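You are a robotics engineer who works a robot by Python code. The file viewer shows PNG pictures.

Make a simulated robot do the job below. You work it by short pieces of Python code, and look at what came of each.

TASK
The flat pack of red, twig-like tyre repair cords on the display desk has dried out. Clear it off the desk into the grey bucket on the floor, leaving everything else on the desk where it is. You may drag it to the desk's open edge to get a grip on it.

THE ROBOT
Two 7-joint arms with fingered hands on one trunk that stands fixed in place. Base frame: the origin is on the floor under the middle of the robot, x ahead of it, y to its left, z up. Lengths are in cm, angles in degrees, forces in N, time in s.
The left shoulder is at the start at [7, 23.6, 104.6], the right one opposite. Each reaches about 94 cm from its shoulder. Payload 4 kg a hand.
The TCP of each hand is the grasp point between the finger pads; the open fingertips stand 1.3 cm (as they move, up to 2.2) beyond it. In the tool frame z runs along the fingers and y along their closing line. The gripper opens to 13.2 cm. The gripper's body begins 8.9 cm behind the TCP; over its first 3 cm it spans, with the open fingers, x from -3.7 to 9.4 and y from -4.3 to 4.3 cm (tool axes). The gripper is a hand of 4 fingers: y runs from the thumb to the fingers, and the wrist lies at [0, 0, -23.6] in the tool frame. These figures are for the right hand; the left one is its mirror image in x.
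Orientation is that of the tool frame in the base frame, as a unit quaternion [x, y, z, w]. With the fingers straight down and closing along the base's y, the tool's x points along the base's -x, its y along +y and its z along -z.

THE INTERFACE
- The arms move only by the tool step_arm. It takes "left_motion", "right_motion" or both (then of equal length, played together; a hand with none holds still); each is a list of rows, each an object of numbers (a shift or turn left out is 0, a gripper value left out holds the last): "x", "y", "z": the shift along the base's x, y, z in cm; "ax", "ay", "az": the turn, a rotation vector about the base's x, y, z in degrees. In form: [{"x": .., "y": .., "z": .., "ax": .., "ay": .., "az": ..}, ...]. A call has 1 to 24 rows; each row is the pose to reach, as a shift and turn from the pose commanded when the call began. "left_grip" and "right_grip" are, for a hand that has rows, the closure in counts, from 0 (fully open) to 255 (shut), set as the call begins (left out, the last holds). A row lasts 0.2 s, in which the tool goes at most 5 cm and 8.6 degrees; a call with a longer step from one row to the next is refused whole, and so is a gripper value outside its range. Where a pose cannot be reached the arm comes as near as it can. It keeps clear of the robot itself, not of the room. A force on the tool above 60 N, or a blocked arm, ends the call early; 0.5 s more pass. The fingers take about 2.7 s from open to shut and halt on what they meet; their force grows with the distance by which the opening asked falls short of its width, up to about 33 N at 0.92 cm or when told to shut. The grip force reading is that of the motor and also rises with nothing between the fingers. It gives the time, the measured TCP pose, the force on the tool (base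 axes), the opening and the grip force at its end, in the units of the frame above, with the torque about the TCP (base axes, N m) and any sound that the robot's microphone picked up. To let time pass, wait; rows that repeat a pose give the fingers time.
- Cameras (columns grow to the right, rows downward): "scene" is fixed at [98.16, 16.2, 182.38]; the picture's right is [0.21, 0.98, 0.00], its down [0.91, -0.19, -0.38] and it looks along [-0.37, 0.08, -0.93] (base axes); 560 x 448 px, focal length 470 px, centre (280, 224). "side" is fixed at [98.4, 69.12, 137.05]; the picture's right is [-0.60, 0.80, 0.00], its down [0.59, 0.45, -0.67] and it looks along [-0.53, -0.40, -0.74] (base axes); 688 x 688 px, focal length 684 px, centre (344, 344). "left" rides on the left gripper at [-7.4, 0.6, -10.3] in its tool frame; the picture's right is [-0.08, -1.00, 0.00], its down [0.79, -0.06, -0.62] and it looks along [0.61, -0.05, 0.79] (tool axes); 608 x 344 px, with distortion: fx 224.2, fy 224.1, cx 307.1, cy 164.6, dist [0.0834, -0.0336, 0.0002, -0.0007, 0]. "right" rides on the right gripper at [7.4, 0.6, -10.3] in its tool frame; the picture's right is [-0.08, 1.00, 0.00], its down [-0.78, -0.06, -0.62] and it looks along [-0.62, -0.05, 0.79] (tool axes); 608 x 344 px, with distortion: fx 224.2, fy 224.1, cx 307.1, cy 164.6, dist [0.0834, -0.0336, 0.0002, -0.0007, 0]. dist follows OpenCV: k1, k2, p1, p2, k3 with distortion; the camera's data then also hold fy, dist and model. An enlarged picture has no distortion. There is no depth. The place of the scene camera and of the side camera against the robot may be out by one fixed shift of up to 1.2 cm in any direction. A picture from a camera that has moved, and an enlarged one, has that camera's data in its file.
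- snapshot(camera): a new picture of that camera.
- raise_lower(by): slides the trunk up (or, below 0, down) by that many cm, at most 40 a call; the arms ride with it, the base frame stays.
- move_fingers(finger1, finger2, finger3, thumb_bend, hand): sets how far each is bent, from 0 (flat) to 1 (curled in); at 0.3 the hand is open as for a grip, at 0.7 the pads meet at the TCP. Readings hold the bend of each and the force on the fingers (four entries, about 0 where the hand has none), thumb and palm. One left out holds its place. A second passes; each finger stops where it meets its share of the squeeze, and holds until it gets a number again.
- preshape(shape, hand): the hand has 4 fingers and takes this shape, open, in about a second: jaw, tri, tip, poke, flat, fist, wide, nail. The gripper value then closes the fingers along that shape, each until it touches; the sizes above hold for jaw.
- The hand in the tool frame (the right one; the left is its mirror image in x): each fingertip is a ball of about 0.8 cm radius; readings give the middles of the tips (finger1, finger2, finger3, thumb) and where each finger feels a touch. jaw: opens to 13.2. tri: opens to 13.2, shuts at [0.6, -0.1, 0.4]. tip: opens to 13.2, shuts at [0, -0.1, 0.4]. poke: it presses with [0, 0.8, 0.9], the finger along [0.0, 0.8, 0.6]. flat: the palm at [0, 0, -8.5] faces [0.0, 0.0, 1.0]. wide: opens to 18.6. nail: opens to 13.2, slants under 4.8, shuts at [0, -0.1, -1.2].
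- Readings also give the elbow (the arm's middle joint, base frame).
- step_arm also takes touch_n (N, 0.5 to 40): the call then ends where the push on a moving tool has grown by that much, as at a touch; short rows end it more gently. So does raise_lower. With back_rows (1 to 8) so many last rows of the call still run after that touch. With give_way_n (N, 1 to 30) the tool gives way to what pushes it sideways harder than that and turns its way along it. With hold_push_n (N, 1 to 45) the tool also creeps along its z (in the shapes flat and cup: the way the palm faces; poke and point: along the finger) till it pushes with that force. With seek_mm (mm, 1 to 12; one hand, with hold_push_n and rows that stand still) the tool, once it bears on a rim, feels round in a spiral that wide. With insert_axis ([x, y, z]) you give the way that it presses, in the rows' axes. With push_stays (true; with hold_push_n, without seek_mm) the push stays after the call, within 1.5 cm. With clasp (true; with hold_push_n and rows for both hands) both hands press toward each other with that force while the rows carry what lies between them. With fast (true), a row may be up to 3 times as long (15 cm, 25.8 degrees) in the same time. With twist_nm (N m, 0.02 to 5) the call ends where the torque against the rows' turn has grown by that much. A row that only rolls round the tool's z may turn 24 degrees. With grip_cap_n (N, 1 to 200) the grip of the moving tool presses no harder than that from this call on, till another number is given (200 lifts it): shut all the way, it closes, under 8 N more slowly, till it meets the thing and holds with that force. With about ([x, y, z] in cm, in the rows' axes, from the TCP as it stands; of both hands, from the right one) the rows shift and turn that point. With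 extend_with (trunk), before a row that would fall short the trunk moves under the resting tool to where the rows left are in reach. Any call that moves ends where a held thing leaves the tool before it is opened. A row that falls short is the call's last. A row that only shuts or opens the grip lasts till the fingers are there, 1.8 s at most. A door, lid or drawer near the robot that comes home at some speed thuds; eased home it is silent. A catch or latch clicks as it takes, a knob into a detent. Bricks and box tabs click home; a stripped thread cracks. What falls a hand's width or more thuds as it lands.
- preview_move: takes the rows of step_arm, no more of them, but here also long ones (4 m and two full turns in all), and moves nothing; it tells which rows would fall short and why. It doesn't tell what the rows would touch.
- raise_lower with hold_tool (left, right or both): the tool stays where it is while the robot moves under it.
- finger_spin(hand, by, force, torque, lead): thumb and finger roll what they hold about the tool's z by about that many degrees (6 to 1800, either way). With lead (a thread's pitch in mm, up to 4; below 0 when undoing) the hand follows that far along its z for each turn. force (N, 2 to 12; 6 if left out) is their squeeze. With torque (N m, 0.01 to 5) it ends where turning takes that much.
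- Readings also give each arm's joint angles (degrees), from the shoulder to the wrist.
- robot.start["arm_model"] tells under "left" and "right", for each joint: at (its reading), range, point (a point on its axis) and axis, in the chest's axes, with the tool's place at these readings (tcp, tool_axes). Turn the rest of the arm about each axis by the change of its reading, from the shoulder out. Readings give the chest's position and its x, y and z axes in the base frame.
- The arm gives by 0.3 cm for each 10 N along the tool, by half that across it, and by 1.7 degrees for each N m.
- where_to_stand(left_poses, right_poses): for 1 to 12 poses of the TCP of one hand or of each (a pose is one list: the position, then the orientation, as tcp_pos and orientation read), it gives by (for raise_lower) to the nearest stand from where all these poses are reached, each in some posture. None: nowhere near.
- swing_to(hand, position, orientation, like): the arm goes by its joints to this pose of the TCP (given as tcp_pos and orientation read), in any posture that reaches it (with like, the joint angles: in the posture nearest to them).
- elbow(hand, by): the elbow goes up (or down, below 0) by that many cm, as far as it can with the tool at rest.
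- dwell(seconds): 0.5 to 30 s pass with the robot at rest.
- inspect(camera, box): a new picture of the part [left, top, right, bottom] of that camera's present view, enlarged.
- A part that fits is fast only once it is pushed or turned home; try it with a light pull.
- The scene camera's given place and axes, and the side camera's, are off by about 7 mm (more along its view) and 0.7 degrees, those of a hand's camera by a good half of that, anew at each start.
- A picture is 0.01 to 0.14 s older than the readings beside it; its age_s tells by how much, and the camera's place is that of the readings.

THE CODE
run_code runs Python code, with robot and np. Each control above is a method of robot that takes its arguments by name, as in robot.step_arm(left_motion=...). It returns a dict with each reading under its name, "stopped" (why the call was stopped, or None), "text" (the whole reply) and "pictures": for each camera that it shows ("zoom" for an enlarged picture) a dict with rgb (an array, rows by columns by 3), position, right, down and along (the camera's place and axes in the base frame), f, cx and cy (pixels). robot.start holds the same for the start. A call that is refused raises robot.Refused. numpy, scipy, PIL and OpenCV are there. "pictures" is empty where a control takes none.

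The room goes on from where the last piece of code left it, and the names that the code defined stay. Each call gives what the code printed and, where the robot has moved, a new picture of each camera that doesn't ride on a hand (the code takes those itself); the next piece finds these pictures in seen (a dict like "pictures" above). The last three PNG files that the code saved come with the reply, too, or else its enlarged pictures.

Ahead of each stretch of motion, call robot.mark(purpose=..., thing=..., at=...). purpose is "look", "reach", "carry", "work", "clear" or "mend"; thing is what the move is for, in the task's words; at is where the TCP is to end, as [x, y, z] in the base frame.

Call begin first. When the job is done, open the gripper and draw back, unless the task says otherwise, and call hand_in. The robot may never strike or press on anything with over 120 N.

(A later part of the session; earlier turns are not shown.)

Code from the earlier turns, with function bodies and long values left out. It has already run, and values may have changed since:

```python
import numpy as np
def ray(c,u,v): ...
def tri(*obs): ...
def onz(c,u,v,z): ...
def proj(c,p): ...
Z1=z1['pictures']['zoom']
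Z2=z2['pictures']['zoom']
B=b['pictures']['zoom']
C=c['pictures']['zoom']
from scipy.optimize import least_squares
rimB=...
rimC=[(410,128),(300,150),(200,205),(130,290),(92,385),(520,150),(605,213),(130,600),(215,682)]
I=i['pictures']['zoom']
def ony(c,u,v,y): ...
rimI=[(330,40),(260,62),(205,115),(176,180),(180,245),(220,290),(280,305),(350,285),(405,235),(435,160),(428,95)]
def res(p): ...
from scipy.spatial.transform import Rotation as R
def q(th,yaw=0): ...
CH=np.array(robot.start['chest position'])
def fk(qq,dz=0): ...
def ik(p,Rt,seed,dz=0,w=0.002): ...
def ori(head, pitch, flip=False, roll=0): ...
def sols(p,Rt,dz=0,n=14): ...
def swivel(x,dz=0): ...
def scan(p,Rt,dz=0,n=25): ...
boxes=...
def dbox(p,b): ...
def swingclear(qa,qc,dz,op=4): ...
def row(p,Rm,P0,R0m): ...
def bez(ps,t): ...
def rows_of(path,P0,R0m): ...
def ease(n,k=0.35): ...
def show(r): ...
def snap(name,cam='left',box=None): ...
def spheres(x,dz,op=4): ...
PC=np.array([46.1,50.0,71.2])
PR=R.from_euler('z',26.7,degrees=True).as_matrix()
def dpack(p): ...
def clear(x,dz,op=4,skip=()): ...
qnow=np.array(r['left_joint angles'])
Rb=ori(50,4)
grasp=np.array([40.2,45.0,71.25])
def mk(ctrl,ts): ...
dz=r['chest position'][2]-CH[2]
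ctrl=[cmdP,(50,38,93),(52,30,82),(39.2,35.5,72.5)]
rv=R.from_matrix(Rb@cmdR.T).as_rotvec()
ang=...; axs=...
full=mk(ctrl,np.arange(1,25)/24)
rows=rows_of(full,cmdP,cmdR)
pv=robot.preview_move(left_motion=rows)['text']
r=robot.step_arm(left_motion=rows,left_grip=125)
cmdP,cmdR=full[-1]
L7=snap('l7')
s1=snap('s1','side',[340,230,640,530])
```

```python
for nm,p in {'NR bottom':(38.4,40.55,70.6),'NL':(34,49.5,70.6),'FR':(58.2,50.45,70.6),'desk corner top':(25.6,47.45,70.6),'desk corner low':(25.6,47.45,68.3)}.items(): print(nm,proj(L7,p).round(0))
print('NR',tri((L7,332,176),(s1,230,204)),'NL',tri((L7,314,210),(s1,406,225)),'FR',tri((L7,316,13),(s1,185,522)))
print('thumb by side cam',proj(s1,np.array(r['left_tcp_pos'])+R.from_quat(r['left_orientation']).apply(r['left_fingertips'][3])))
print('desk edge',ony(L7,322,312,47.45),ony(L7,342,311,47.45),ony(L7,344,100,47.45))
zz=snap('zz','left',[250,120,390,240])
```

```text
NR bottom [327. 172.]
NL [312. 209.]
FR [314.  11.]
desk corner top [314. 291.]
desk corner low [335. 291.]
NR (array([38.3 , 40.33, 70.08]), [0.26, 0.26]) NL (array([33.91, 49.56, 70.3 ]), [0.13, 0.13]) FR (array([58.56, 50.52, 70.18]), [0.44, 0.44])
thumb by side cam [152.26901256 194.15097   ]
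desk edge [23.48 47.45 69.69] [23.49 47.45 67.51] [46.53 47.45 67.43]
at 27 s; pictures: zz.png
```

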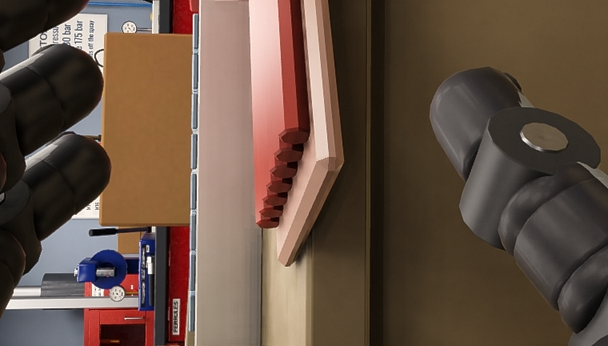

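```python
grasp=np.array([40.2,44.9,71.1])
ctrl=[cmdP,(38.6,38,71.2),(38.4,42,71.1),grasp]
path=[(bez(ctrl,t),Rb) for t in ease(8,0.7)]+[(grasp,Rb)]
rows=rows_of(path,cmdP,cmdR);pv=robot.preview_move(left_motion=rows)['text'];print(pv);assert pv.startswith('every row')
robot.mark(purpose='reach',thing='overhanging corner of the pack of red tyre repair cords',at=grasp.tolist())
r=robot.step_arm(left_motion=rows,left_grip=165);show(r)
cmdP,cmdR=path[-1]
L8=snap('l8')
s1=snap('s1','side',[340,230,640,530])
```

```text
every row is in reach
left fingertips at the last pose, as now bent (base frame): [[42.4, 44.0, 75.5], [40.7, 45.5, 75.5], [38.9, 46.9, 75.4], [40.2, 44.9, 66.9]]
stopped None t 28.8
  tcp_pos [40.09, 44.77, 71.41]
  orientation [0.251, 0.688, 0.64, 0.232]
  ft_force [-0.1, 0.8, -0.8]
  wrist_torque [0.01, -0.02, -0.02]
  width 4.73
  grip_force 0.1
  finger forces [0.0, 0.0, 0.0, 0.0, 0.0, 0.1]
  fingertips [[-2.31, 3.09, 0.44], [-0.05, 3.09, 0.53], [2.3, 3.14, 0.44], [-0.06, -3.28, 0.26]]
  joint angles [-20.8, 2.9, -9.7, 82.9, 61.7, 10.5, 24.1]
  elbow [-2.57, 24.74, 90.82]
  chest [0.4, 0.11, 124.6]
at 29 s; pictures: scene, side, l8.png, s1.png
```

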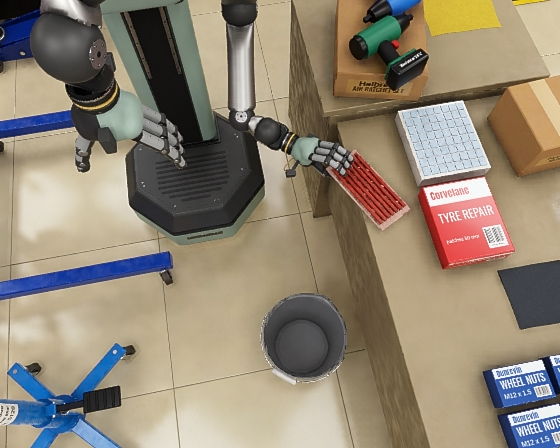

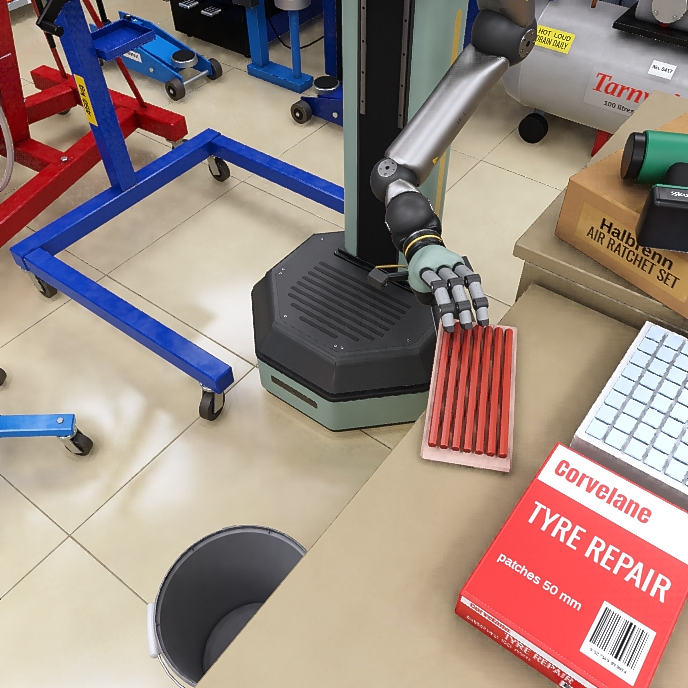

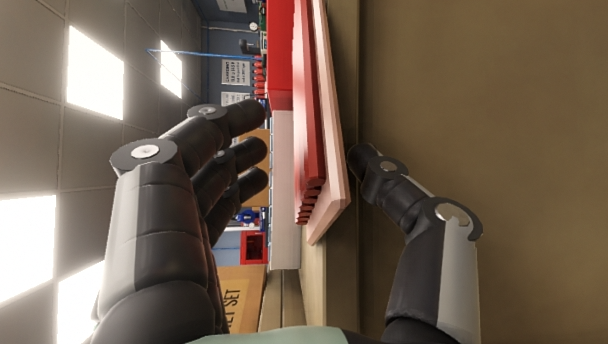

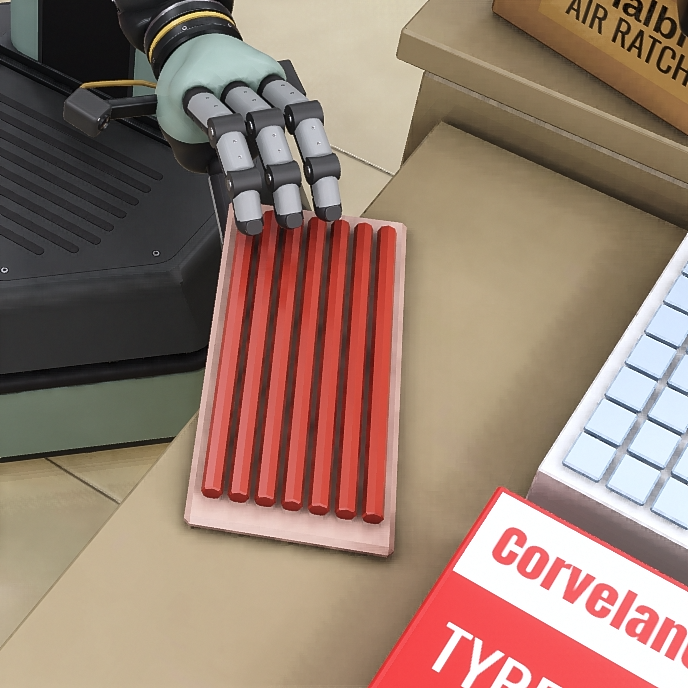

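```python
robot.mark(purpose='reach',thing='pack of red tyre repair cords',at=[40.2,45.0,71.2])
path=[(cmdP+[0.05,0.05,-0.15],cmdR)]*6
r=robot.step_arm(left_motion=rows_of(path,cmdP,cmdR),left_grip=255,grip_cap_n=24);show(r);print(r.get('left_touch'))
cmdP,cmdR=path[-1]
L9=snap('l9')
s1=snap('s1','side',[340,230,640,530])
```

```text
stopped None t 30.4
  tcp_pos [40.06, 44.88, 71.08]
  orientation [0.252, 0.688, 0.64, 0.231]
  ft_force [-0.4, 0.3, -0.1]
  wrist_torque [0.0, -0.01, -0.01]
  width 1.62
  grip_force 0.1
  finger forces [0.1, 1.2, 0.0, 0.0, 0.8, 0.0]
  fingertips [[-2.32, 1.65, 0.48], [0.02, 1.35, 0.6], [2.26, 1.6, 0.5], [-0.02, -2.0, 0.47]]
  joint angles [-20.6, 2.8, -9.6, 82.2, 61.7, 10.7, 24.5]
  elbow [-2.39, 24.53, 90.91]
  chest [0.41, 0.12, 124.6]
[None, [0.03, 0.73, 0.67], None, [-0.04, -1.07, 0.32]]
at 30 s; pictures: scene, side, l9.png, s1.png
```

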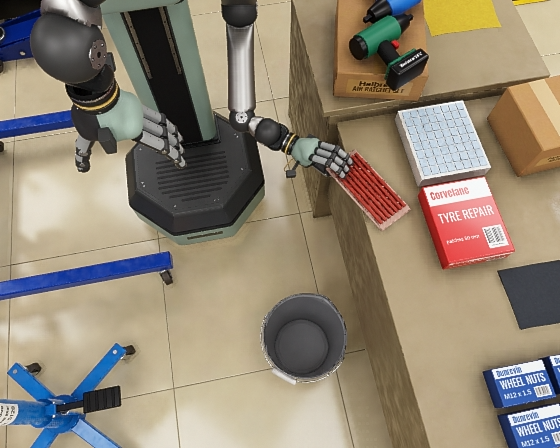

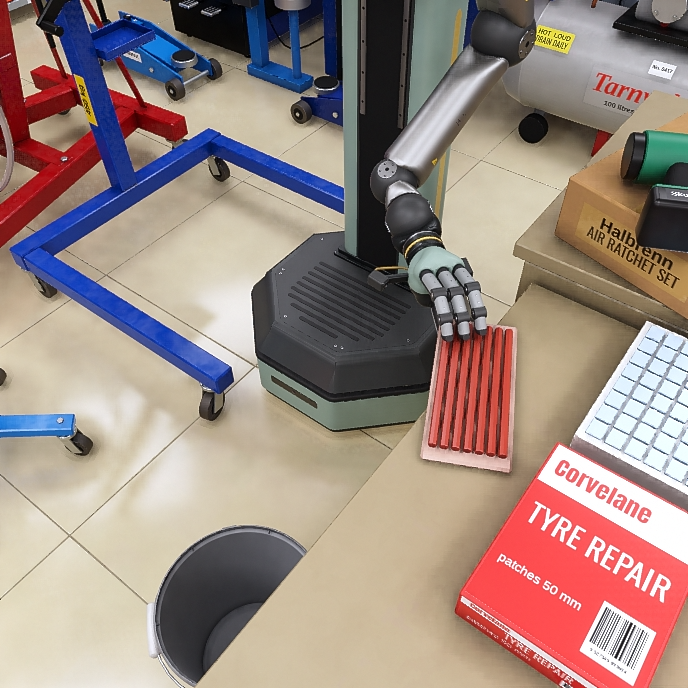

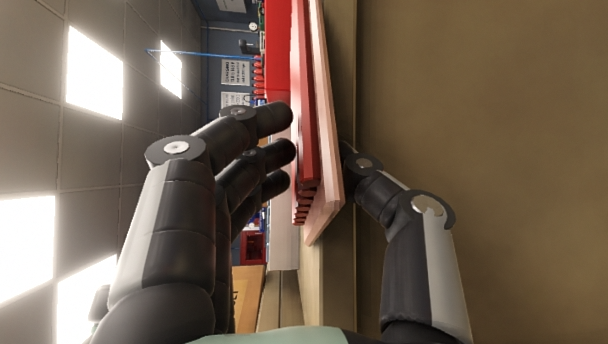

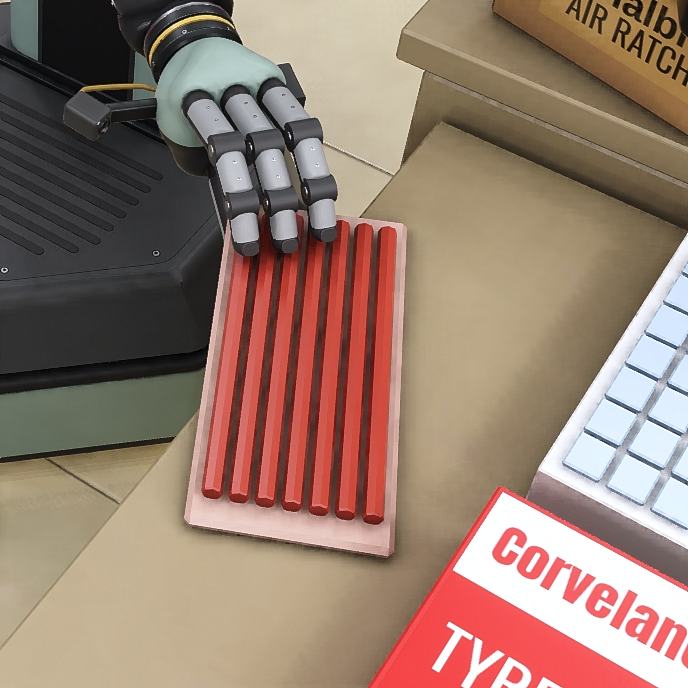

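```python
r=robot.dwell(seconds=0.5);show(r);print(r.get('left_touch'))
Pm=np.array(r['left_tcp_pos']);Rm0=R.from_quat(r['left_orientation']).as_matrix()
PC=np.array([46.2,49.95,71.1])
pk=np.array([Rm0.T@(PC+PR@[sx*11.15,sy*5.05,sz*.7]-Pm) for sx in(-1,-.5,0,.5,1) for sy in(-1,1) for sz in(-1,1)])
qnow=np.array(r['left_joint angles']);dz=20
for pit,tx,tz in ((55,72,26.5),(58,72,26),(62,73,25)):
    Rf=ori(5,pit,roll=90);Pf=np.array([tx,29.5,tz])
    w=Pf+pk@Rf.T
    x,e=ik(Pf,Rf,np.array([30,10,0,40,0,-20,-70.]),-20)
    cam=np.array([Pf+Rf@[cx_,cy_,cz_] for cx_ in(-9.4,-5.4) for cy_ in(-1.5,2.6) for cz_ in(-8.9,-12)])
    print(pit,'y_tool',Rf[:,1].round(2),'low end',w[-4:].round(1).tolist(),'cam z',cam[:,2].min().round(1),x.round(0),round(e,2),fk(x,-20)[2][3].round(0),robot.where_to_stand(left_poses=[Pf.tolist()+R.from_matrix(Rf).as_quat().tolist()])['text'])
L9=snap('l9')
```

```text
stopped None t 30.9
  tcp_pos [40.04, 44.88, 71.16]
  orientation [0.251, 0.688, 0.64, 0.232]
  ft_force [0.3, 0.3, 2.3]
  wrist_torque [0.04, -0.04, -0.01]
  width 1.41
  grip_force 24.2
  finger forces [1.7, 1.0, 1.2, 0.1, 2.6, 0.1]
  fingertips [[-2.26, 1.37, 0.53], [0.03, 1.26, 0.51], [2.31, 1.29, 0.64], [-0.02, -2.0, 0.47]]
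  joint angles [-20.6, 2.8, -9.6, 82.3, 61.7, 10.7, 24.4]
  elbow [-2.39, 24.53, 90.91]
  chest [0.38, 0.08, 124.6]
[[-2.29, 0.64, 0.58], [0.0, 0.64, 0.59], [2.26, 0.64, 0.59], [0.06, -1.15, 0.33]]
55 y_tool [ 0.09 -1.    0.  ] low end [[72.7, 29.1, 7.3], [72.7, 27.7, 7.4], [82.5, 29.7, 9.3], [82.6, 28.3, 9.4]] cam z 28.4 [ 24.   9.  -6.  58.  -7. -46. -73.] 0.0 [24. 29. 54.] by: -60.0
58 y_tool [ 0.09 -1.    0.  ] low end [[71.6, 29.0, 6.8], [71.7, 27.6, 6.9], [81.6, 29.6, 8.3], [81.7, 28.2, 8.4]] cam z 28.6 [ 26.   9.  -5.  55.  -8. -48. -73.] 0.0 [25. 29. 55.] by: -60.0
62 y_tool [ 0.09 -1.    0.  ] low end [[71.3, 28.9, 5.9], [71.4, 27.5, 5.9], [81.4, 29.5, 6.7], [81.4, 28.1, 6.8]] cam z 28.4 [ 32.   8.  -5.  45.  -9. -49. -74.] 0.0 [28. 28. 57.] by: -70.0
at 31 s; pictures: scene, side, l9.png
```

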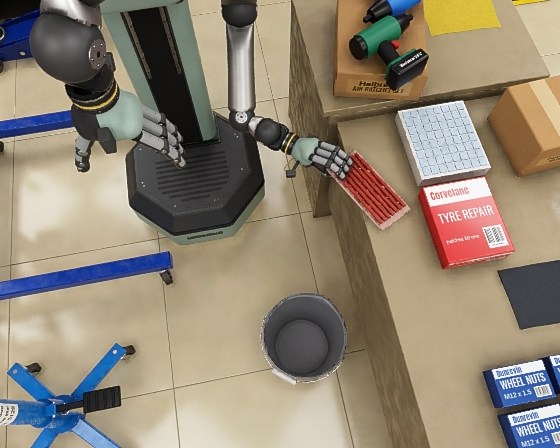

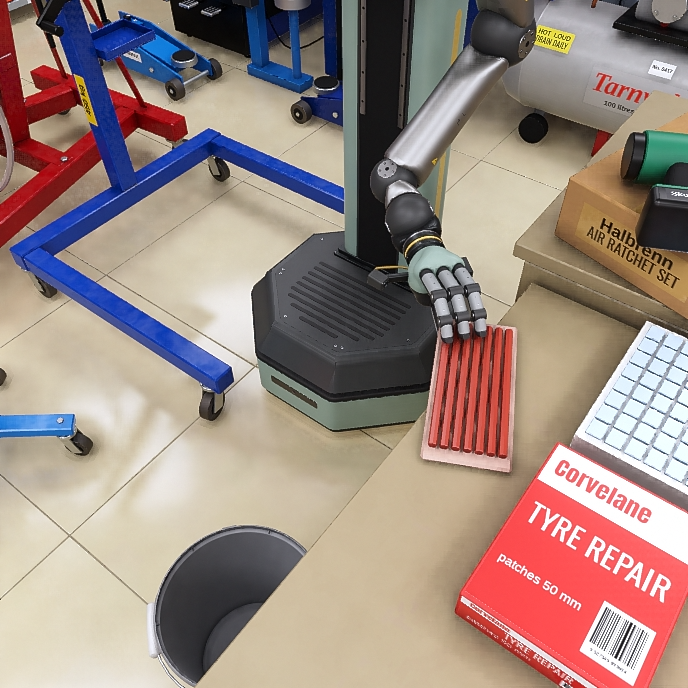

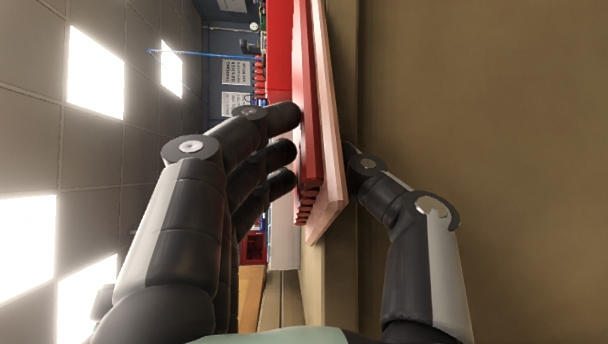

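```python
r=robot.dwell(seconds=0.8);show(r);print(r.get('left_touch'));print(r['text'][-400:])
```

```text
stopped None t 31.7
  tcp_pos [40.1, 44.97, 71.23]
  orientation [0.251, 0.687, 0.641, 0.232]
  ft_force [-0.3, -0.4, 1.1]
  wrist_torque [0.08, -0.04, 0.02]
  width 1.52
  grip_force 24.1
  finger forces [7.1, 7.4, 7.1, 0.0, 20.6, 0.0]
  fingertips [[-2.35, 1.2, 0.5], [0.07, 1.18, 0.52], [2.28, 1.29, 0.51], [-0.07, -1.85, 0.28]]
  joint angles [-20.5, 2.8, -9.6, 82.1, 61.7, 10.9, 24.5]
  elbow [-2.39, 24.53, 90.91]
  chest [0.41, 0.11, 124.6]
[[-2.28, 0.63, 0.5], [-0.04, 0.71, 0.44], [2.28, 0.54, 0.52], [0.02, -1.24, 0.25]]
orces: [0.1, 0.1, 0.1, 0.0, 0.0, 0.0]
right_fingertips: [[2.3, 7.44, 0.52], [-0.01, 7.42, 0.46], [-2.26, 7.47, 0.46], [0.01, -7.47, 0.39]]
right_joint angles: [133.5, -3.4, -118.2, 66.3, -83.6, 51.3, 61.2]
right_elbow: [33.08, -18.87, 147.35]
trunk travel left (down, up): [-72.5, 21.5]
chest position: [0.41, 0.11, 124.6]
chest axes: [[1.0, 0.0, -0.0024], [0.0, 1.0, -0.0008], [0.0024, 0.0008, 1.0]]
at 32 s; pictures: scene, side
```

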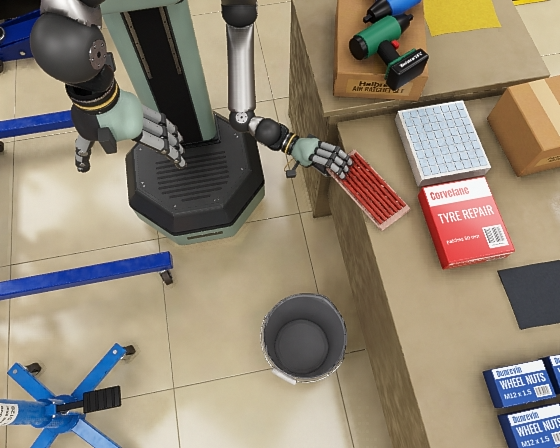

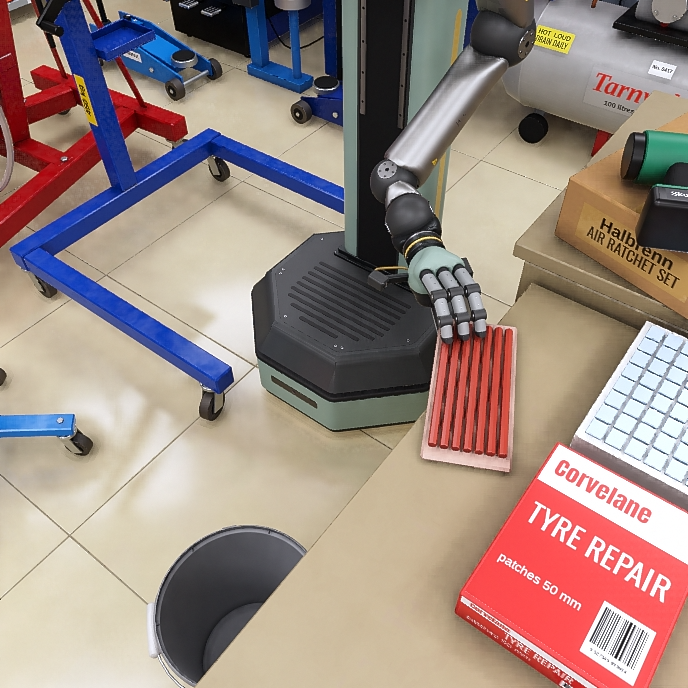

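```python
robot.mark(purpose='carry',thing='pack of red tyre repair cords',at=[72,29.5,26.5])
path=[(cmdP+d_,cmdR) for d_ in ([0,0,.4],[0,-.1,1.2],[.1,-.4,2.3],[.3,-.9,3.3],[.5,-1.4,4.0])]
r=robot.step_arm(left_motion=rows_of(path,cmdP,cmdR));show(r);print(r.get('left_touch'))
cmdP,cmdR=path[-1]
L10=snap('l10');s1=snap('s1','side',[340,230,640,530])
```

```text
stopped None t 33.1
  tcp_pos [40.64, 43.39, 75.08]
  orientation [0.253, 0.689, 0.639, 0.23]
  ft_force [0.3, -0.1, -1.9]
  wrist_torque [-0.09, 0.1, 0.0]
  width 1.58
  grip_force 23.5
  finger forces [7.3, 7.6, 7.5, 0.0, 24.4, 0.0]
  fingertips [[-2.35, 1.2, 0.5], [0.06, 1.23, 0.47], [2.29, 1.31, 0.5], [-0.06, -1.72, 0.18]]
  joint angles [-23.3, 3.0, -11.7, 92.5, 62.7, 7.0, 17.5]
  elbow [-4.0, 24.57, 91.75]
  chest [0.42, 0.12, 124.59]
[[-2.27, 0.74, 0.5], [0.02, 0.62, 0.49], [2.38, 0.69, 0.56], [-0.01, -1.14, 0.33]]
at 33 s; pictures: scene, side, l10.png, s1.png
```

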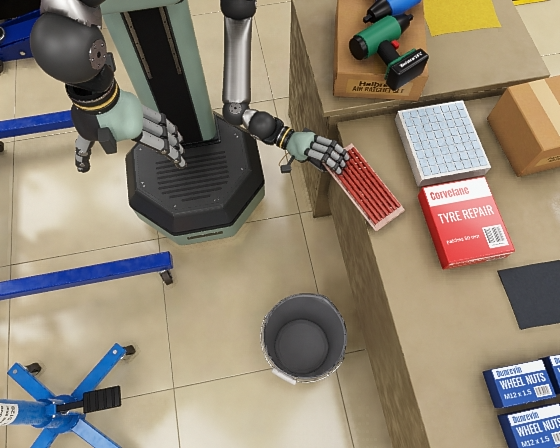

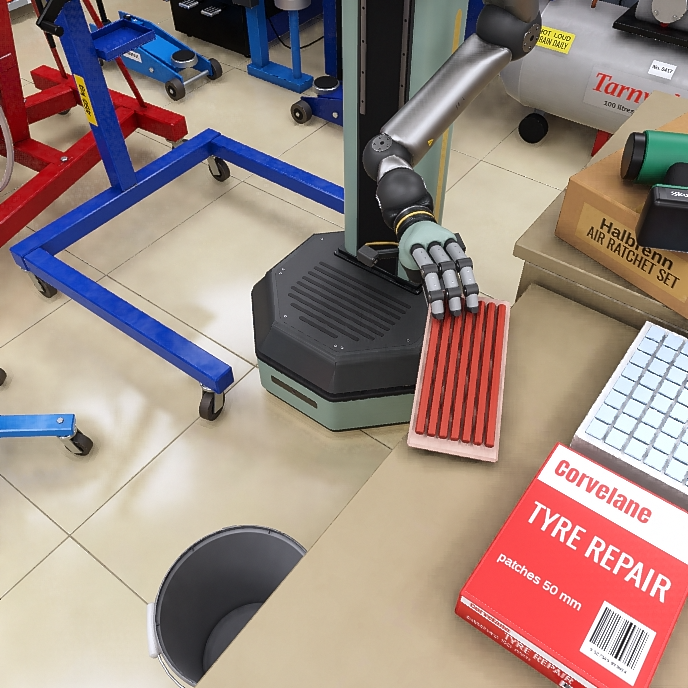

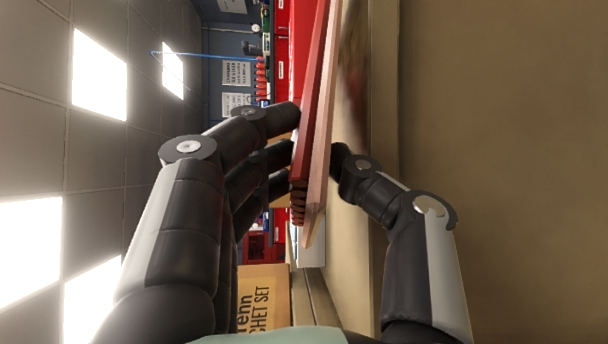

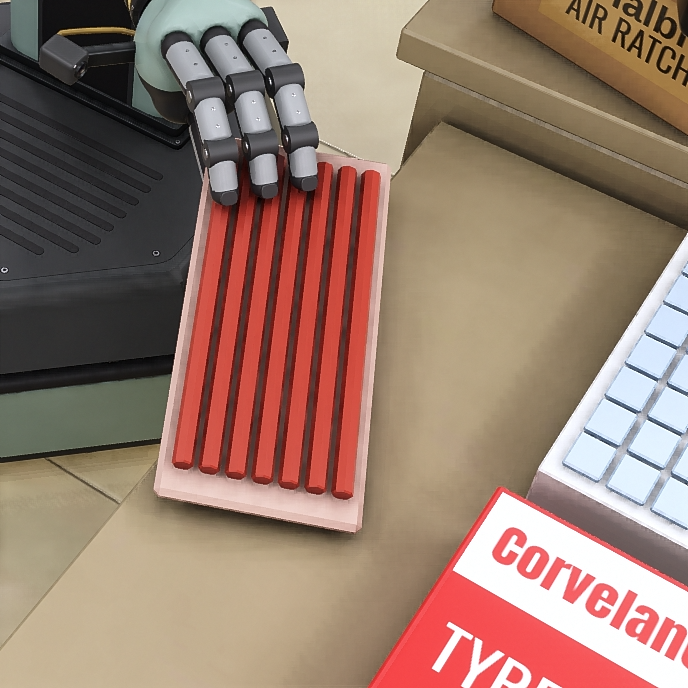

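```python
s2=snap('s2','scene',[305,125,445,237])
Pm=np.array(r['left_tcp_pos']);Rm0=R.from_quat(r['left_orientation']).as_matrix()
zz=snap('zz','left',[230,0,430,280])
print({k:v for k,v in zz.items() if k!='rgb'})
```

```text
{'position': array([39.82, 30.82, 76.42]), 'right': array([ 0.0064, -0.1065, -0.9943]), 'down': array([-0.9995,  0.0287, -0.0094]), 'along': array([ 0.0295,  0.9939, -0.1063]), 'f': 284.2, 'cx': 276.0, 'cy': 202.0, 'age_s': 0.079}
at 33 s; pictures: s2.png, zz.png
```

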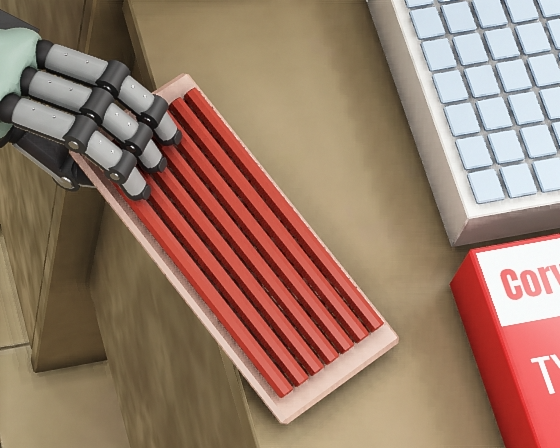

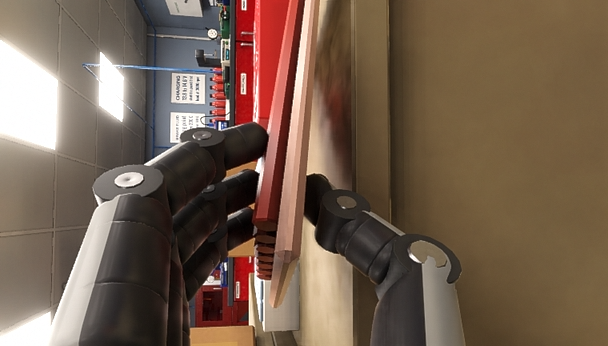

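```python
FR=tri((s1,155,492),(s2,284,423));FL=tri((s1,360,529),(s2,399,340));NL=tri((s1,390,164),(s2,188,74));print(FR,FL,NL)
print('ref at start (card top on the desk)',tri((Z1,117,431),(Z2,241,367)),tri((Z1,340,554),(Z2,358,347)),tri((Z1,565,213),(Z2,285,120)))
# pack points in the tool frame, with a sag of 10 deg about the finger line
sag=R.from_euler('x',10,degrees=True).as_matrix()
pk2=pk@sag.T
print((Pm+pk2@Rm0.T)[-4:].round(1))
qnow=np.array(r['left_joint angles'])
Rf=ori(5,57,roll=90);Pf=np.array([72.5,30.3,66.3])
rvf=R.from_matrix(Rf@cmdR.T).as_rotvec();print(np.degrees(np.linalg.norm(rvf)))
def sm(t,a_,b_): 
    u=np.clip((t-a_)/(b_-a_),0,1);return u-0.5*np.sin(2*np.pi*u)/(2*np.pi)
N=24;ctrl=[cmdP,(43,34,83),(54,27,82),Pf]
path=[]
for k_ in range(1,N+1):
    t=k_/N;path.append((bez(ctrl,sm(t,0,1)),R.from_rotvec(rvf*sm(t,0.04,0.97)).as_matrix()@cmdR))
x=qnow.copy();prev=(cmdP,cmdR)
for p,Rm in path:
    x,e=ik(p,Rm,x,20);w=np.r_[p+pk2@Rm.T,p+pk@Rm.T]
    print(p.round(0),x.round(0),round(e,1),'pack-desk',round(min(dbox(v,boxes['desk']) for v in w),1),'zmin',w[:,2].min().round(0),clear(x,20,2)[0],'step',np.linalg.norm(p-prev[0]).round(1),np.degrees(np.linalg.norm(R.from_matrix(Rm@prev[1].T).as_rotvec())).round(1));prev=(p,Rm)
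rows=rows_of(path,cmdP,cmdR);print(robot.preview_move(left_motion=rows)['text'])
```

```text
(array([60.42, 48.84, 72.79]), [0.43, 0.43]) (array([56.35, 57.74, 72.77]), [0.52, 0.52]) (array([36.89, 48.47, 76.58]), [0.3, 0.3])
ref at start (card top on the desk) (array([53.26, 51.63, 71.84]), [0.38, 0.38]) (array([53.5 , 61.44, 72.18]), [0.53, 0.53]) (array([32.11, 61.6 , 73.07]), [0.35, 0.35])
[[58.8 48.7 71.4]
 [58.9 48.9 72.8]
 [54.2 57.6 70.7]
 [54.3 57.8 72.1]]
126.85816698357047
[41. 43. 75.] [-22.   3. -12.  92.  63.   7.  17.] 0.0 pack-desk 0.6 zmin 71.0 (3.7, 'fing', 'desk') step 0.8 0.1
[41. 42. 76.] [-23.   4. -13.  94.  62.   7.  14.] 0.0 pack-desk 1.0 zmin 72.0 (4.5, 'fing', 'desk') step 0.8 2.9
[41. 42. 76.] [-24.   5. -14.  96.  62.   6.  11.] 0.0 pack-desk 1.3 zmin 72.0 (5.3, 'fing', 'desk') step 0.9 3.1
[42. 41. 77.] [-25.   6. -16.  98.  61.   5.   8.] 0.0 pack-desk 1.7 zmin 72.0 (6.3, 'fing', 'desk') step 1.0 3.5
[42. 40. 78.] [-26.   8. -17. 100.  60.   3.   4.] 0.0 pack-desk 2.0 zmin 72.0 (7.2, 'sbox', 'desk2') step 1.2 4.1
[43. 39. 78.] [-27.  10. -18. 103.  59.   1.  -1.] 0.0 pack-desk 2.3 zmin 72.0 (8.1, 'sbox', 'desk2') step 1.3 4.9
[43. 38. 79.] [-27.  12. -20. 105.  58.  -1.  -6.] 0.0 pack-desk 2.4 zmin 71.0 (9.2, 'sbox', 'desk2') step 1.4 5.7
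[44. 37. 79.] [-28.  14. -21. 108.  56.  -4. -11.] 0.0 pack-desk 2.4 zmin 70.0 (10.5, 'sbox', 'desk2') step 1.6 6.4
[46. 35. 80.] [-27.  17. -22. 110.  54.  -9. -17.] 0.0 pack-desk 3.3 zmin 70.0 (10.8, 'upper', 'rbox') step 1.7 7.2
[47. 34. 80.] [-26.  20. -23. 112.  51. -14. -22.] 0.0 pack-desk 4.9 zmin 68.0 (9.6, 'upper', 'rbox') step 1.9 7.8
[49. 33. 80.] [-24.  22. -23. 114.  48. -20. -27.] 0.0 pack-desk 6.9 zmin 67.0 (8.4, 'upper', 'rbox') step 2.0 8.2
[51. 32. 80.] [-21.  25. -24. 114.  43. -26. -30.] 0.0 pack-desk 8.8 zmin 65.0 (7.3, 'upper', 'rbox') step 2.2 8.5
[53. 31. 79.] [-18.  28. -24. 113.  38. -33. -32.] 0.0 pack-desk 10.6 zmin 63.0 (6.3, 'upper', 'rbox') step 2.3 8.5
[55. 31. 78.] [-14.  30. -24. 111.  30. -39. -33.] 0.0 pack-desk 11.9 zmin 61.0 (5.7, 'upper', 'rbox') step 2.5 8.3
[57. 30. 77.] [ -9.  31. -23. 108.  21. -43. -32.] 0.0 pack-desk 12.9 zmin 60.0 (5.4, 'upper', 'rbox') step 2.6 7.9
[59. 30. 76.] [ -4.  31. -22. 104.  10. -46. -31.] 0.0 pack-desk 13.6 zmin 58.0 (4.2, 'upper', 'cap') step 2.6 7.3
[62. 30. 74.] [  1.  30. -21.  99.   1. -48. -31.] 0.0 pack-desk 14.2 zmin 56.0 (3.7, 'upper', 'cap') step 2.6 6.6
[64. 29. 73.] [  6.  28. -21.  93.  -6. -49. -32.] 0.0 pack-desk 14.6 zmin 54.0 (4.1, 'upper', 'cap') step 2.5 5.8
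[66. 30. 72.] [ 11.  27. -21.  86. -12. -49. -34.] 0.0 pack-desk 14.9 zmin 53.0 (4.9, 'upper', 'cap') step 2.3 5.1
[67. 30. 70.] [ 15.  25. -21.  80. -15. -48. -36.] 0.0 pack-desk 15.2 zmin 51.0 (5.7, 'upper', 'cap') step 2.1 4.3
[69. 30. 69.] [ 20.  24. -22.  73. -18. -47. -38.] 0.0 pack-desk 15.3 zmin 50.0 (6.6, 'upper', 'cap') step 1.9 3.7
[70. 30. 68.] [ 24.  23. -23.  67. -19. -46. -40.] 0.0 pack-desk 15.4 zmin 49.0 (7.5, 'upper', 'cap') step 1.7 3.2
[71. 30. 67.] [ 28.  22. -25.  60. -21. -45. -43.] 0.0 pack-desk 15.5 zmin 48.0 (8.8, 'upper', 'cap') step 1.6 2.9
[72. 30. 66.] [ 31.  20. -26.  53. -20. -42. -45.] 0.0 pack-desk 15.5 zmin 47.0 (10.3, 'upper', 'cap') step 1.5 0.8
every row is in reach
left fingertips at the last pose, as now bent (base frame): [[70.9, 28.9, 64.9], [72.8, 29.0, 66.1], [74.8, 29.1, 67.4], [72.4, 31.9, 66.4]]
at 33 s; pictures: scene, side
```

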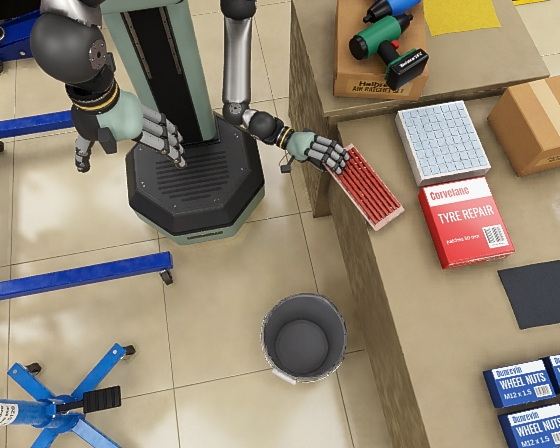

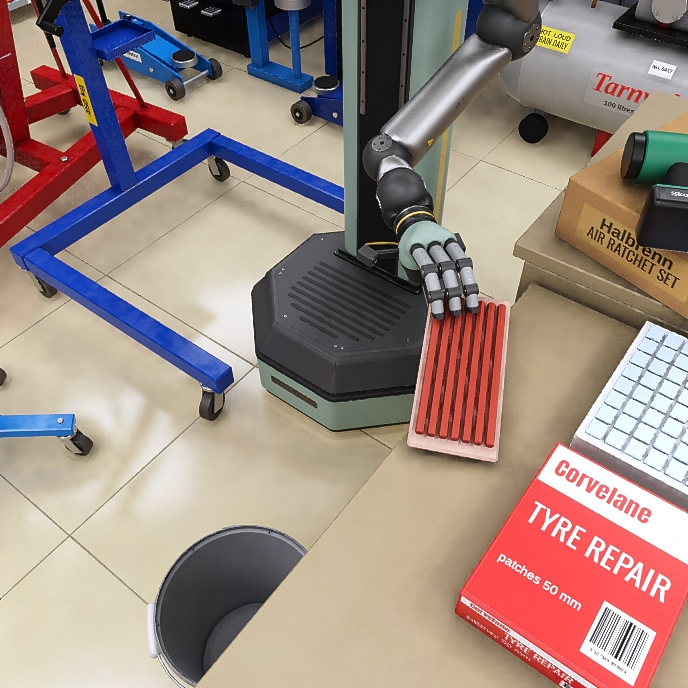

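```python
Pf=np.array([72.3,28.8,66.3])
ctrl=[cmdP,(42,35,88),(54,26,83),Pf]
path=[]
for k_ in range(1,N+1):
    t=k_/N;path.append((bez(ctrl,sm(t,0,1)),R.from_rotvec(rvf*sm(t,0.04,0.97)).as_matrix()@cmdR))
print([round(min(dbox(v,boxes['desk']) for v in np.r_[p+pk2@Rm.T,p+pk@Rm.T]),1) for p,Rm in path])
rows=rows_of(path,cmdP,cmdR);pv=robot.preview_move(left_motion=rows)['text'];print(pv);assert pv.startswith('every row')
robot.mark(purpose='carry',thing='pack of red tyre repair cords',at=[72.3,28.8,26.5])
r=robot.step_arm(left_motion=rows);show(r);print(r.get('left_touch'))
cmdP,cmdR=path[-1]
L11=snap('l11');s1=snap('s1','side',[100,388,400,688]);s2=snap('s2','scene',[220,240,400,400])
```

```text
[np.float64(0.9), np.float64(1.6), np.float64(2.2), np.float64(2.9), np.float64(3.6), np.float64(4.1), np.float64(4.5), np.float64(4.6), np.float64(5.0), np.float64(6.0), np.float64(7.4), np.float64(9.1), np.float64(10.9), np.float64(12.5), np.float64(13.6), np.float64(14.5), np.float64(15.2), np.float64(15.7), np.float64(16.1), np.float64(16.5), np.float64(16.7), np.float64(16.8), np.float64(16.9), np.float64(17.0)]
every row is in reach
left fingertips at the last pose, as now bent (base frame): [[70.7, 27.4, 64.9], [72.6, 27.5, 66.1], [74.6, 27.6, 67.4], [72.2, 30.4, 66.4]]
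stopped None t 38.5
  tcp_pos [72.23, 28.82, 66.58]
  orientation [0.957, 0.041, 0.286, -0.013]
  ft_force [0.2, -0.3, -3.2]
  wrist_torque [-0.01, 0.06, -0.01]
  width 1.44
  grip_force 23.7
  finger forces [6.8, 7.5, 6.3, 0.1, 20.5, 0.0]
  fingertips [[-2.28, 1.09, 0.52], [0.06, 1.16, 0.45], [2.34, 1.17, 0.52], [-0.05, -1.83, 0.3]]
  joint angles [28.8, 19.9, -26.0, 58.0, -18.8, -44.6, -44.2]
  elbow [25.37, 34.29, 96.99]
  chest [0.42, 0.16, 124.58]
[[-2.28, 0.52, 0.49], [-0.02, 0.66, 0.43], [2.29, 0.62, 0.55], [0.05, -1.2, 0.27]]
at 39 s; pictures: scene, side, l11.png, s1.png, s2.png
```

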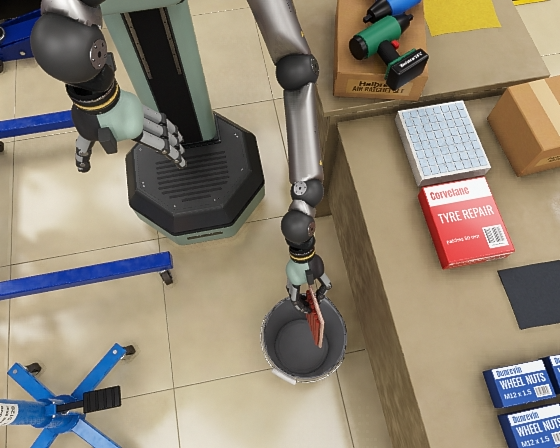

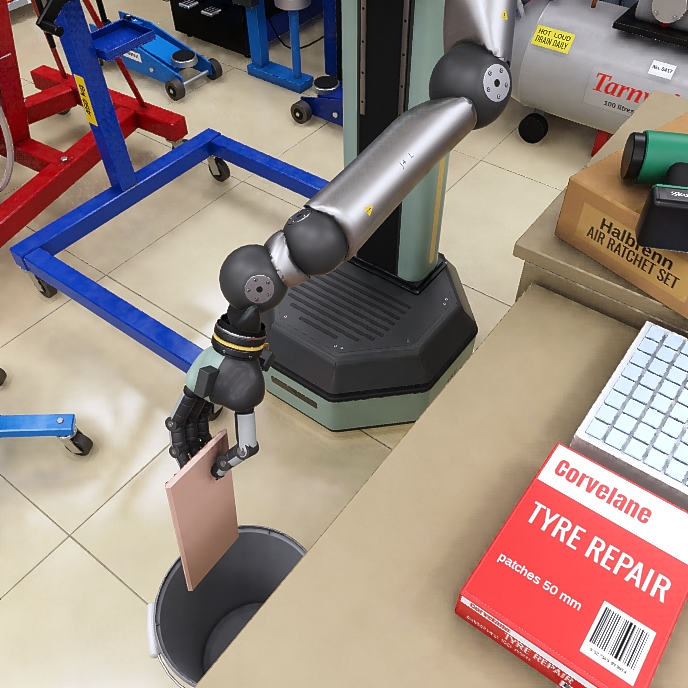

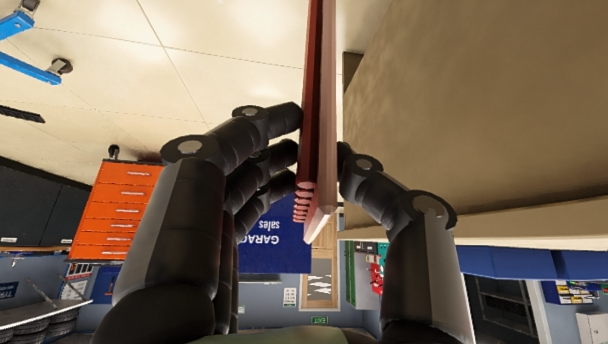

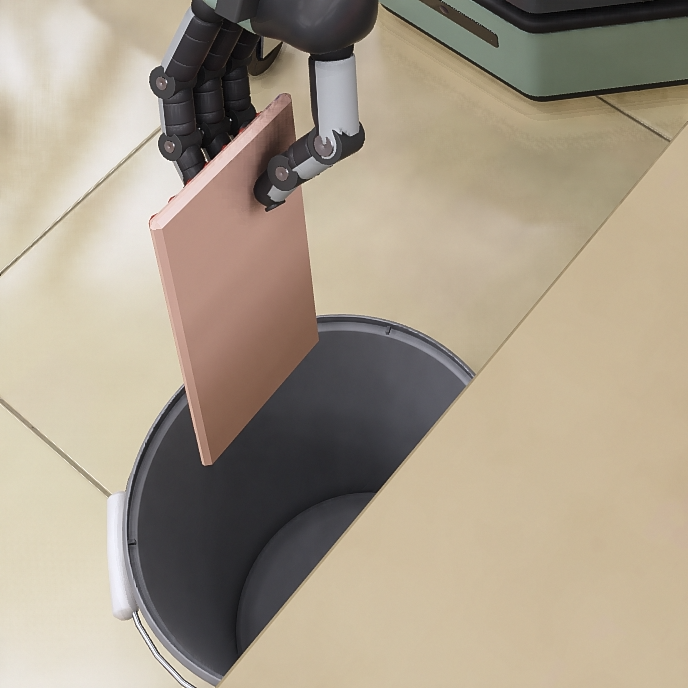

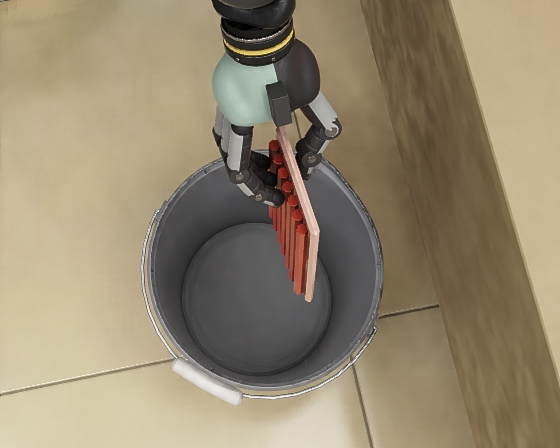

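```python
lowF=tri((s1,209,465),(s2,310,301));topF=tri((s1,160,228),(s2,318,234));topN=tri((s1,290,95),(s2,281,128))
print('low front',lowF,'top front',topF,'top near',topN,'low near',lowF[0]+topN[0]-topF[0])
Pm=np.array(r['left_tcp_pos']);Rm0=R.from_quat(r['left_orientation']).as_matrix()
print('model',(Pm+pk@Rm0.T)[[0,2,16,18]].round(1))
def res(p,sets):
    return [np.hypot(*(onz(cam,u,v,p[2])[:2]-p[:2]))-p[3] for cam,pts in sets for u,v in pts]
def onz(c,u,v,z):
    o,d=ray(c,u,v);return (o+d*(z-o[2])/d[2])
for z in (24,25,26):
    for nm,cam,pts in(('scene',B,rimB),('side',C,rimC),('right',I,rimI)):
        s=least_squares(lambda p:res(np.array([p[0],p[1],z,p[2]]),[(cam,pts)]),[75,29,13]);print(z,nm,s.x.round(1),end=' | ')
    print()
x=np.array(r['left_joint angles'])
print([clear(x,d_,2)[0] for d_ in (10,0,-10,-20)])
cam=np.array([Pm+Rm0@[cx_,cy_,cz_] for cx_ in(-9.4,-5.4) for cy_ in(-1.5,2.6) for cz_ in(-8.9,-12)]);print(cam.round(1))
```

```text
low front (array([82.3 , 31.08, 48.2 ]), [0.67, 0.67]) top front (array([79.74, 30.58, 70.82]), [0.56, 0.56]) top near (array([70.04, 29.75, 70.08]), [0.52, 0.52]) low near [72.6  30.25 47.46]
model [[68.4 29.6 69.3]
 [78.3 30.1 71. ]
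 [72.3 28.4 47.4]
 [82.2 29.  49.1]]
24 scene [75.1 29.5 14. ] | 24 side [73.6 28.9 14.1] | 24 right [74.8 30.2 14.3] | 
25 scene [75.3 29.5 13.9] | 25 side [73.8 29.3 14. ] | 25 right [74.5 29.8 14.1] | 
26 scene [75.4 29.4 13.8] | 26 side [74.  29.6 13.8] | 26 right [74.2 29.5 13.9] | 
[(7.5, 'upper', 'rbox'), (3.0, 'upper', 'desk2'), (3.0, 'upper', 'desk2'), (3.0, 'upper', 'desk2')]
[[59.4 29.2 68.9]
 [57.7 29.1 71.5]
 [59.8 25.1 68.9]
 [58.1 25.  71.4]
 [62.7 29.5 71.1]
 [61.  29.4 73.7]
 [63.1 25.4 71.1]
 [61.4 25.3 73.6]]
at 39 s; pictures: none, as the robot has not moved
```

```python
robot.mark(purpose='carry',thing='pack of red tyre repair cords',at=[72.3,28.8,26.5])
r=robot.raise_lower(by=-40);show(r);print(r.get('left_touch'))
L12=snap('l12');s1=snap('s1','side',[100,388,400,688]);s2=snap('s2','scene',[220,240,400,400])
```

```text
stopped None t 44.0
  tcp_pos [72.19, 28.8, 26.73]
  orientation [0.957, 0.042, 0.287, -0.013]
  ft_force [0.3, 0.1, -0.9]
  wrist_torque [0.03, 0.05, -0.01]
  width 1.43
  grip_force 23.7
  finger forces [6.5, 7.7, 6.9, 0.1, 21.2, 0.0]
  fingertips [[-2.28, 1.09, 0.52], [0.06, 1.16, 0.45], [2.37, 1.13, 0.47], [-0.04, -1.88, 0.25]]
  joint angles [29.1, 19.7, -26.1, 57.4, -18.5, -44.3, -44.4]
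  elbow [25.69, 34.15, 57.16]
  chest [0.23, -0.03, 84.81]
[[-2.34, 0.66, 0.48], [0.03, 0.56, 0.53], [2.29, 0.52, 0.56], [-0.01, -1.19, 0.28]]
at 44 s; pictures: scene, side, l12.png, s1.png, s2.png
```

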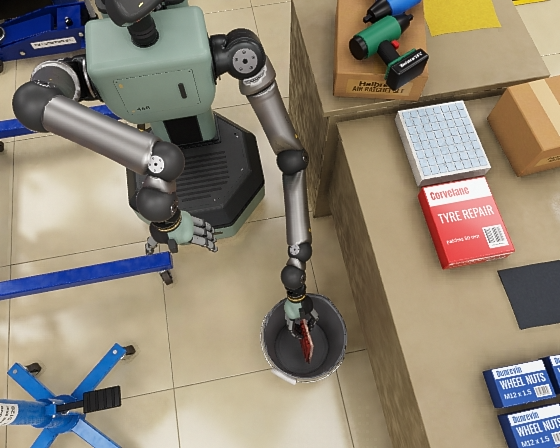

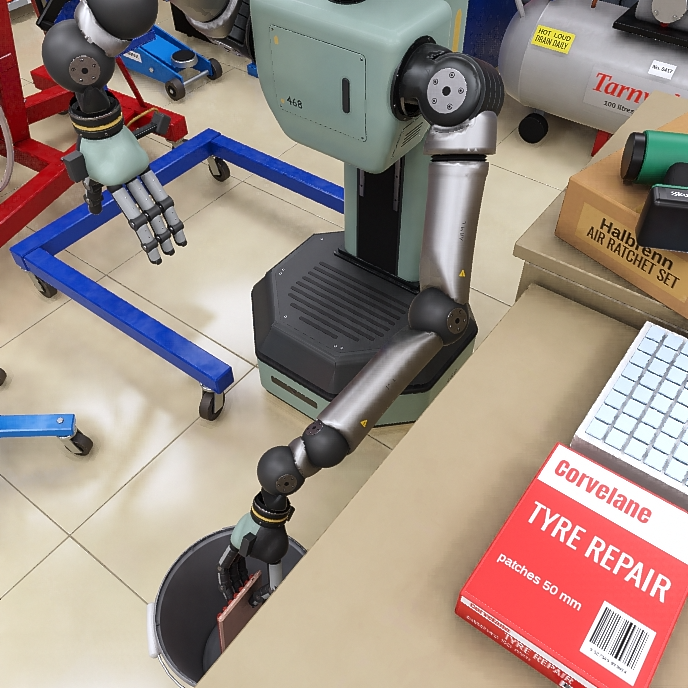

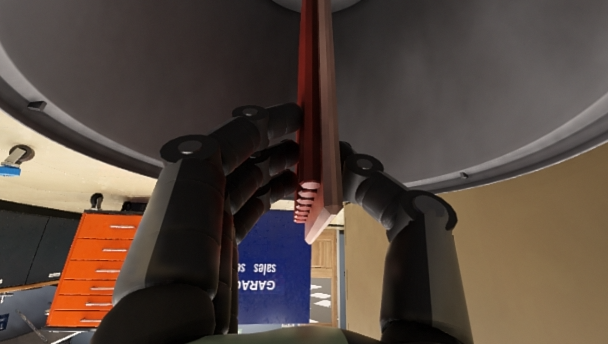

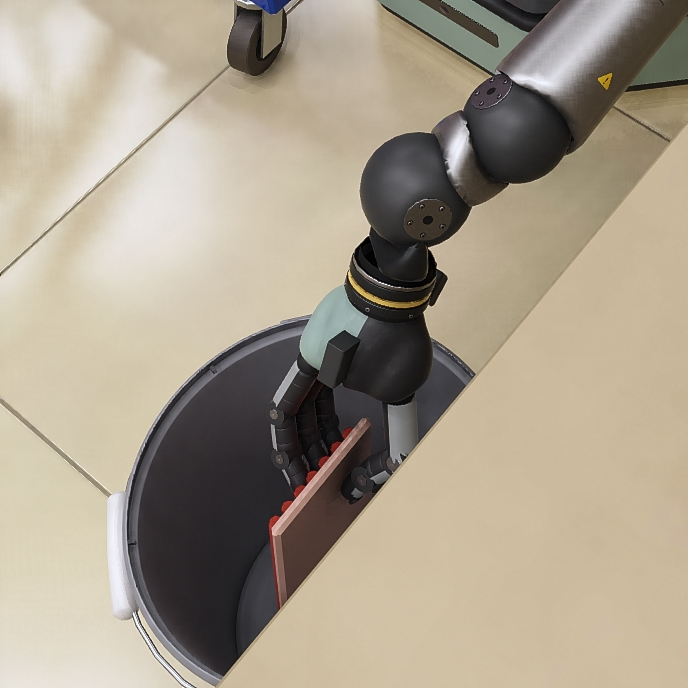

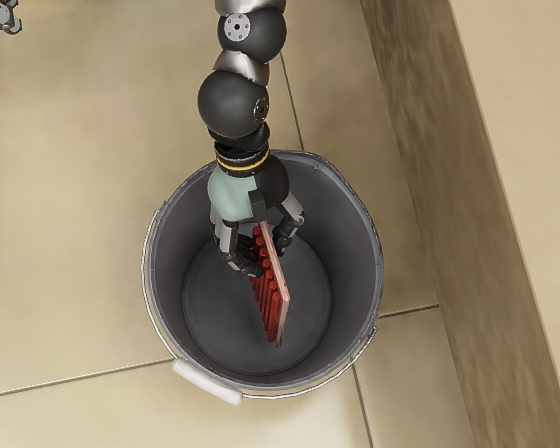

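```python
robot.mark(purpose='clear',thing='pack of red tyre repair cords',at=[62,28,48])
r=robot.step_arm(left_motion=[{'x':0.0}]*6,left_grip=0);show(r);print(r['text'][-300:]);print([k for k in r if 'sound' in k or 'heard' in k])
s2=snap('s2','scene',[220,240,400,400])
```

```text
stopped None t 48.5
  tcp_pos [72.14, 28.83, 26.48]
  orientation [0.958, 0.041, 0.282, -0.013]
  ft_force [0.0, -0.2, 0.1]
  wrist_torque [0.01, 0.04, -0.01]
  width 13.14
  grip_force 0.0
  finger forces [0.0, 0.1, 0.0, 0.1, 0.1, 0.1]
  fingertips [[-2.28, 7.46, 0.51], [0.03, 7.41, 0.47], [2.31, 7.43, 0.53], [0.01, -7.54, 0.45]]
  joint angles [29.4, 19.6, -25.9, 56.7, -19.0, -44.4, -44.5]
  elbow [25.67, 34.07, 57.28]
  chest [0.21, -0.03, 84.82]
, -3.1, -117.8, 66.6, -83.7, 50.8, 61.5]
right_elbow: [32.81, -18.89, 107.38]
left joints allow a turn about the tool's z of: [230.0, -160.0]
trunk travel left (down, up): [-32.5, 61.5]
chest position: [0.21, -0.03, 84.82]
chest axes: [[1.0, 0.0, -0.0038], [0.0, 1.0, -0.0011], [0.0038, 0.0011, 1.0]]
[]
at 48 s; pictures: scene, side, s2.png
```

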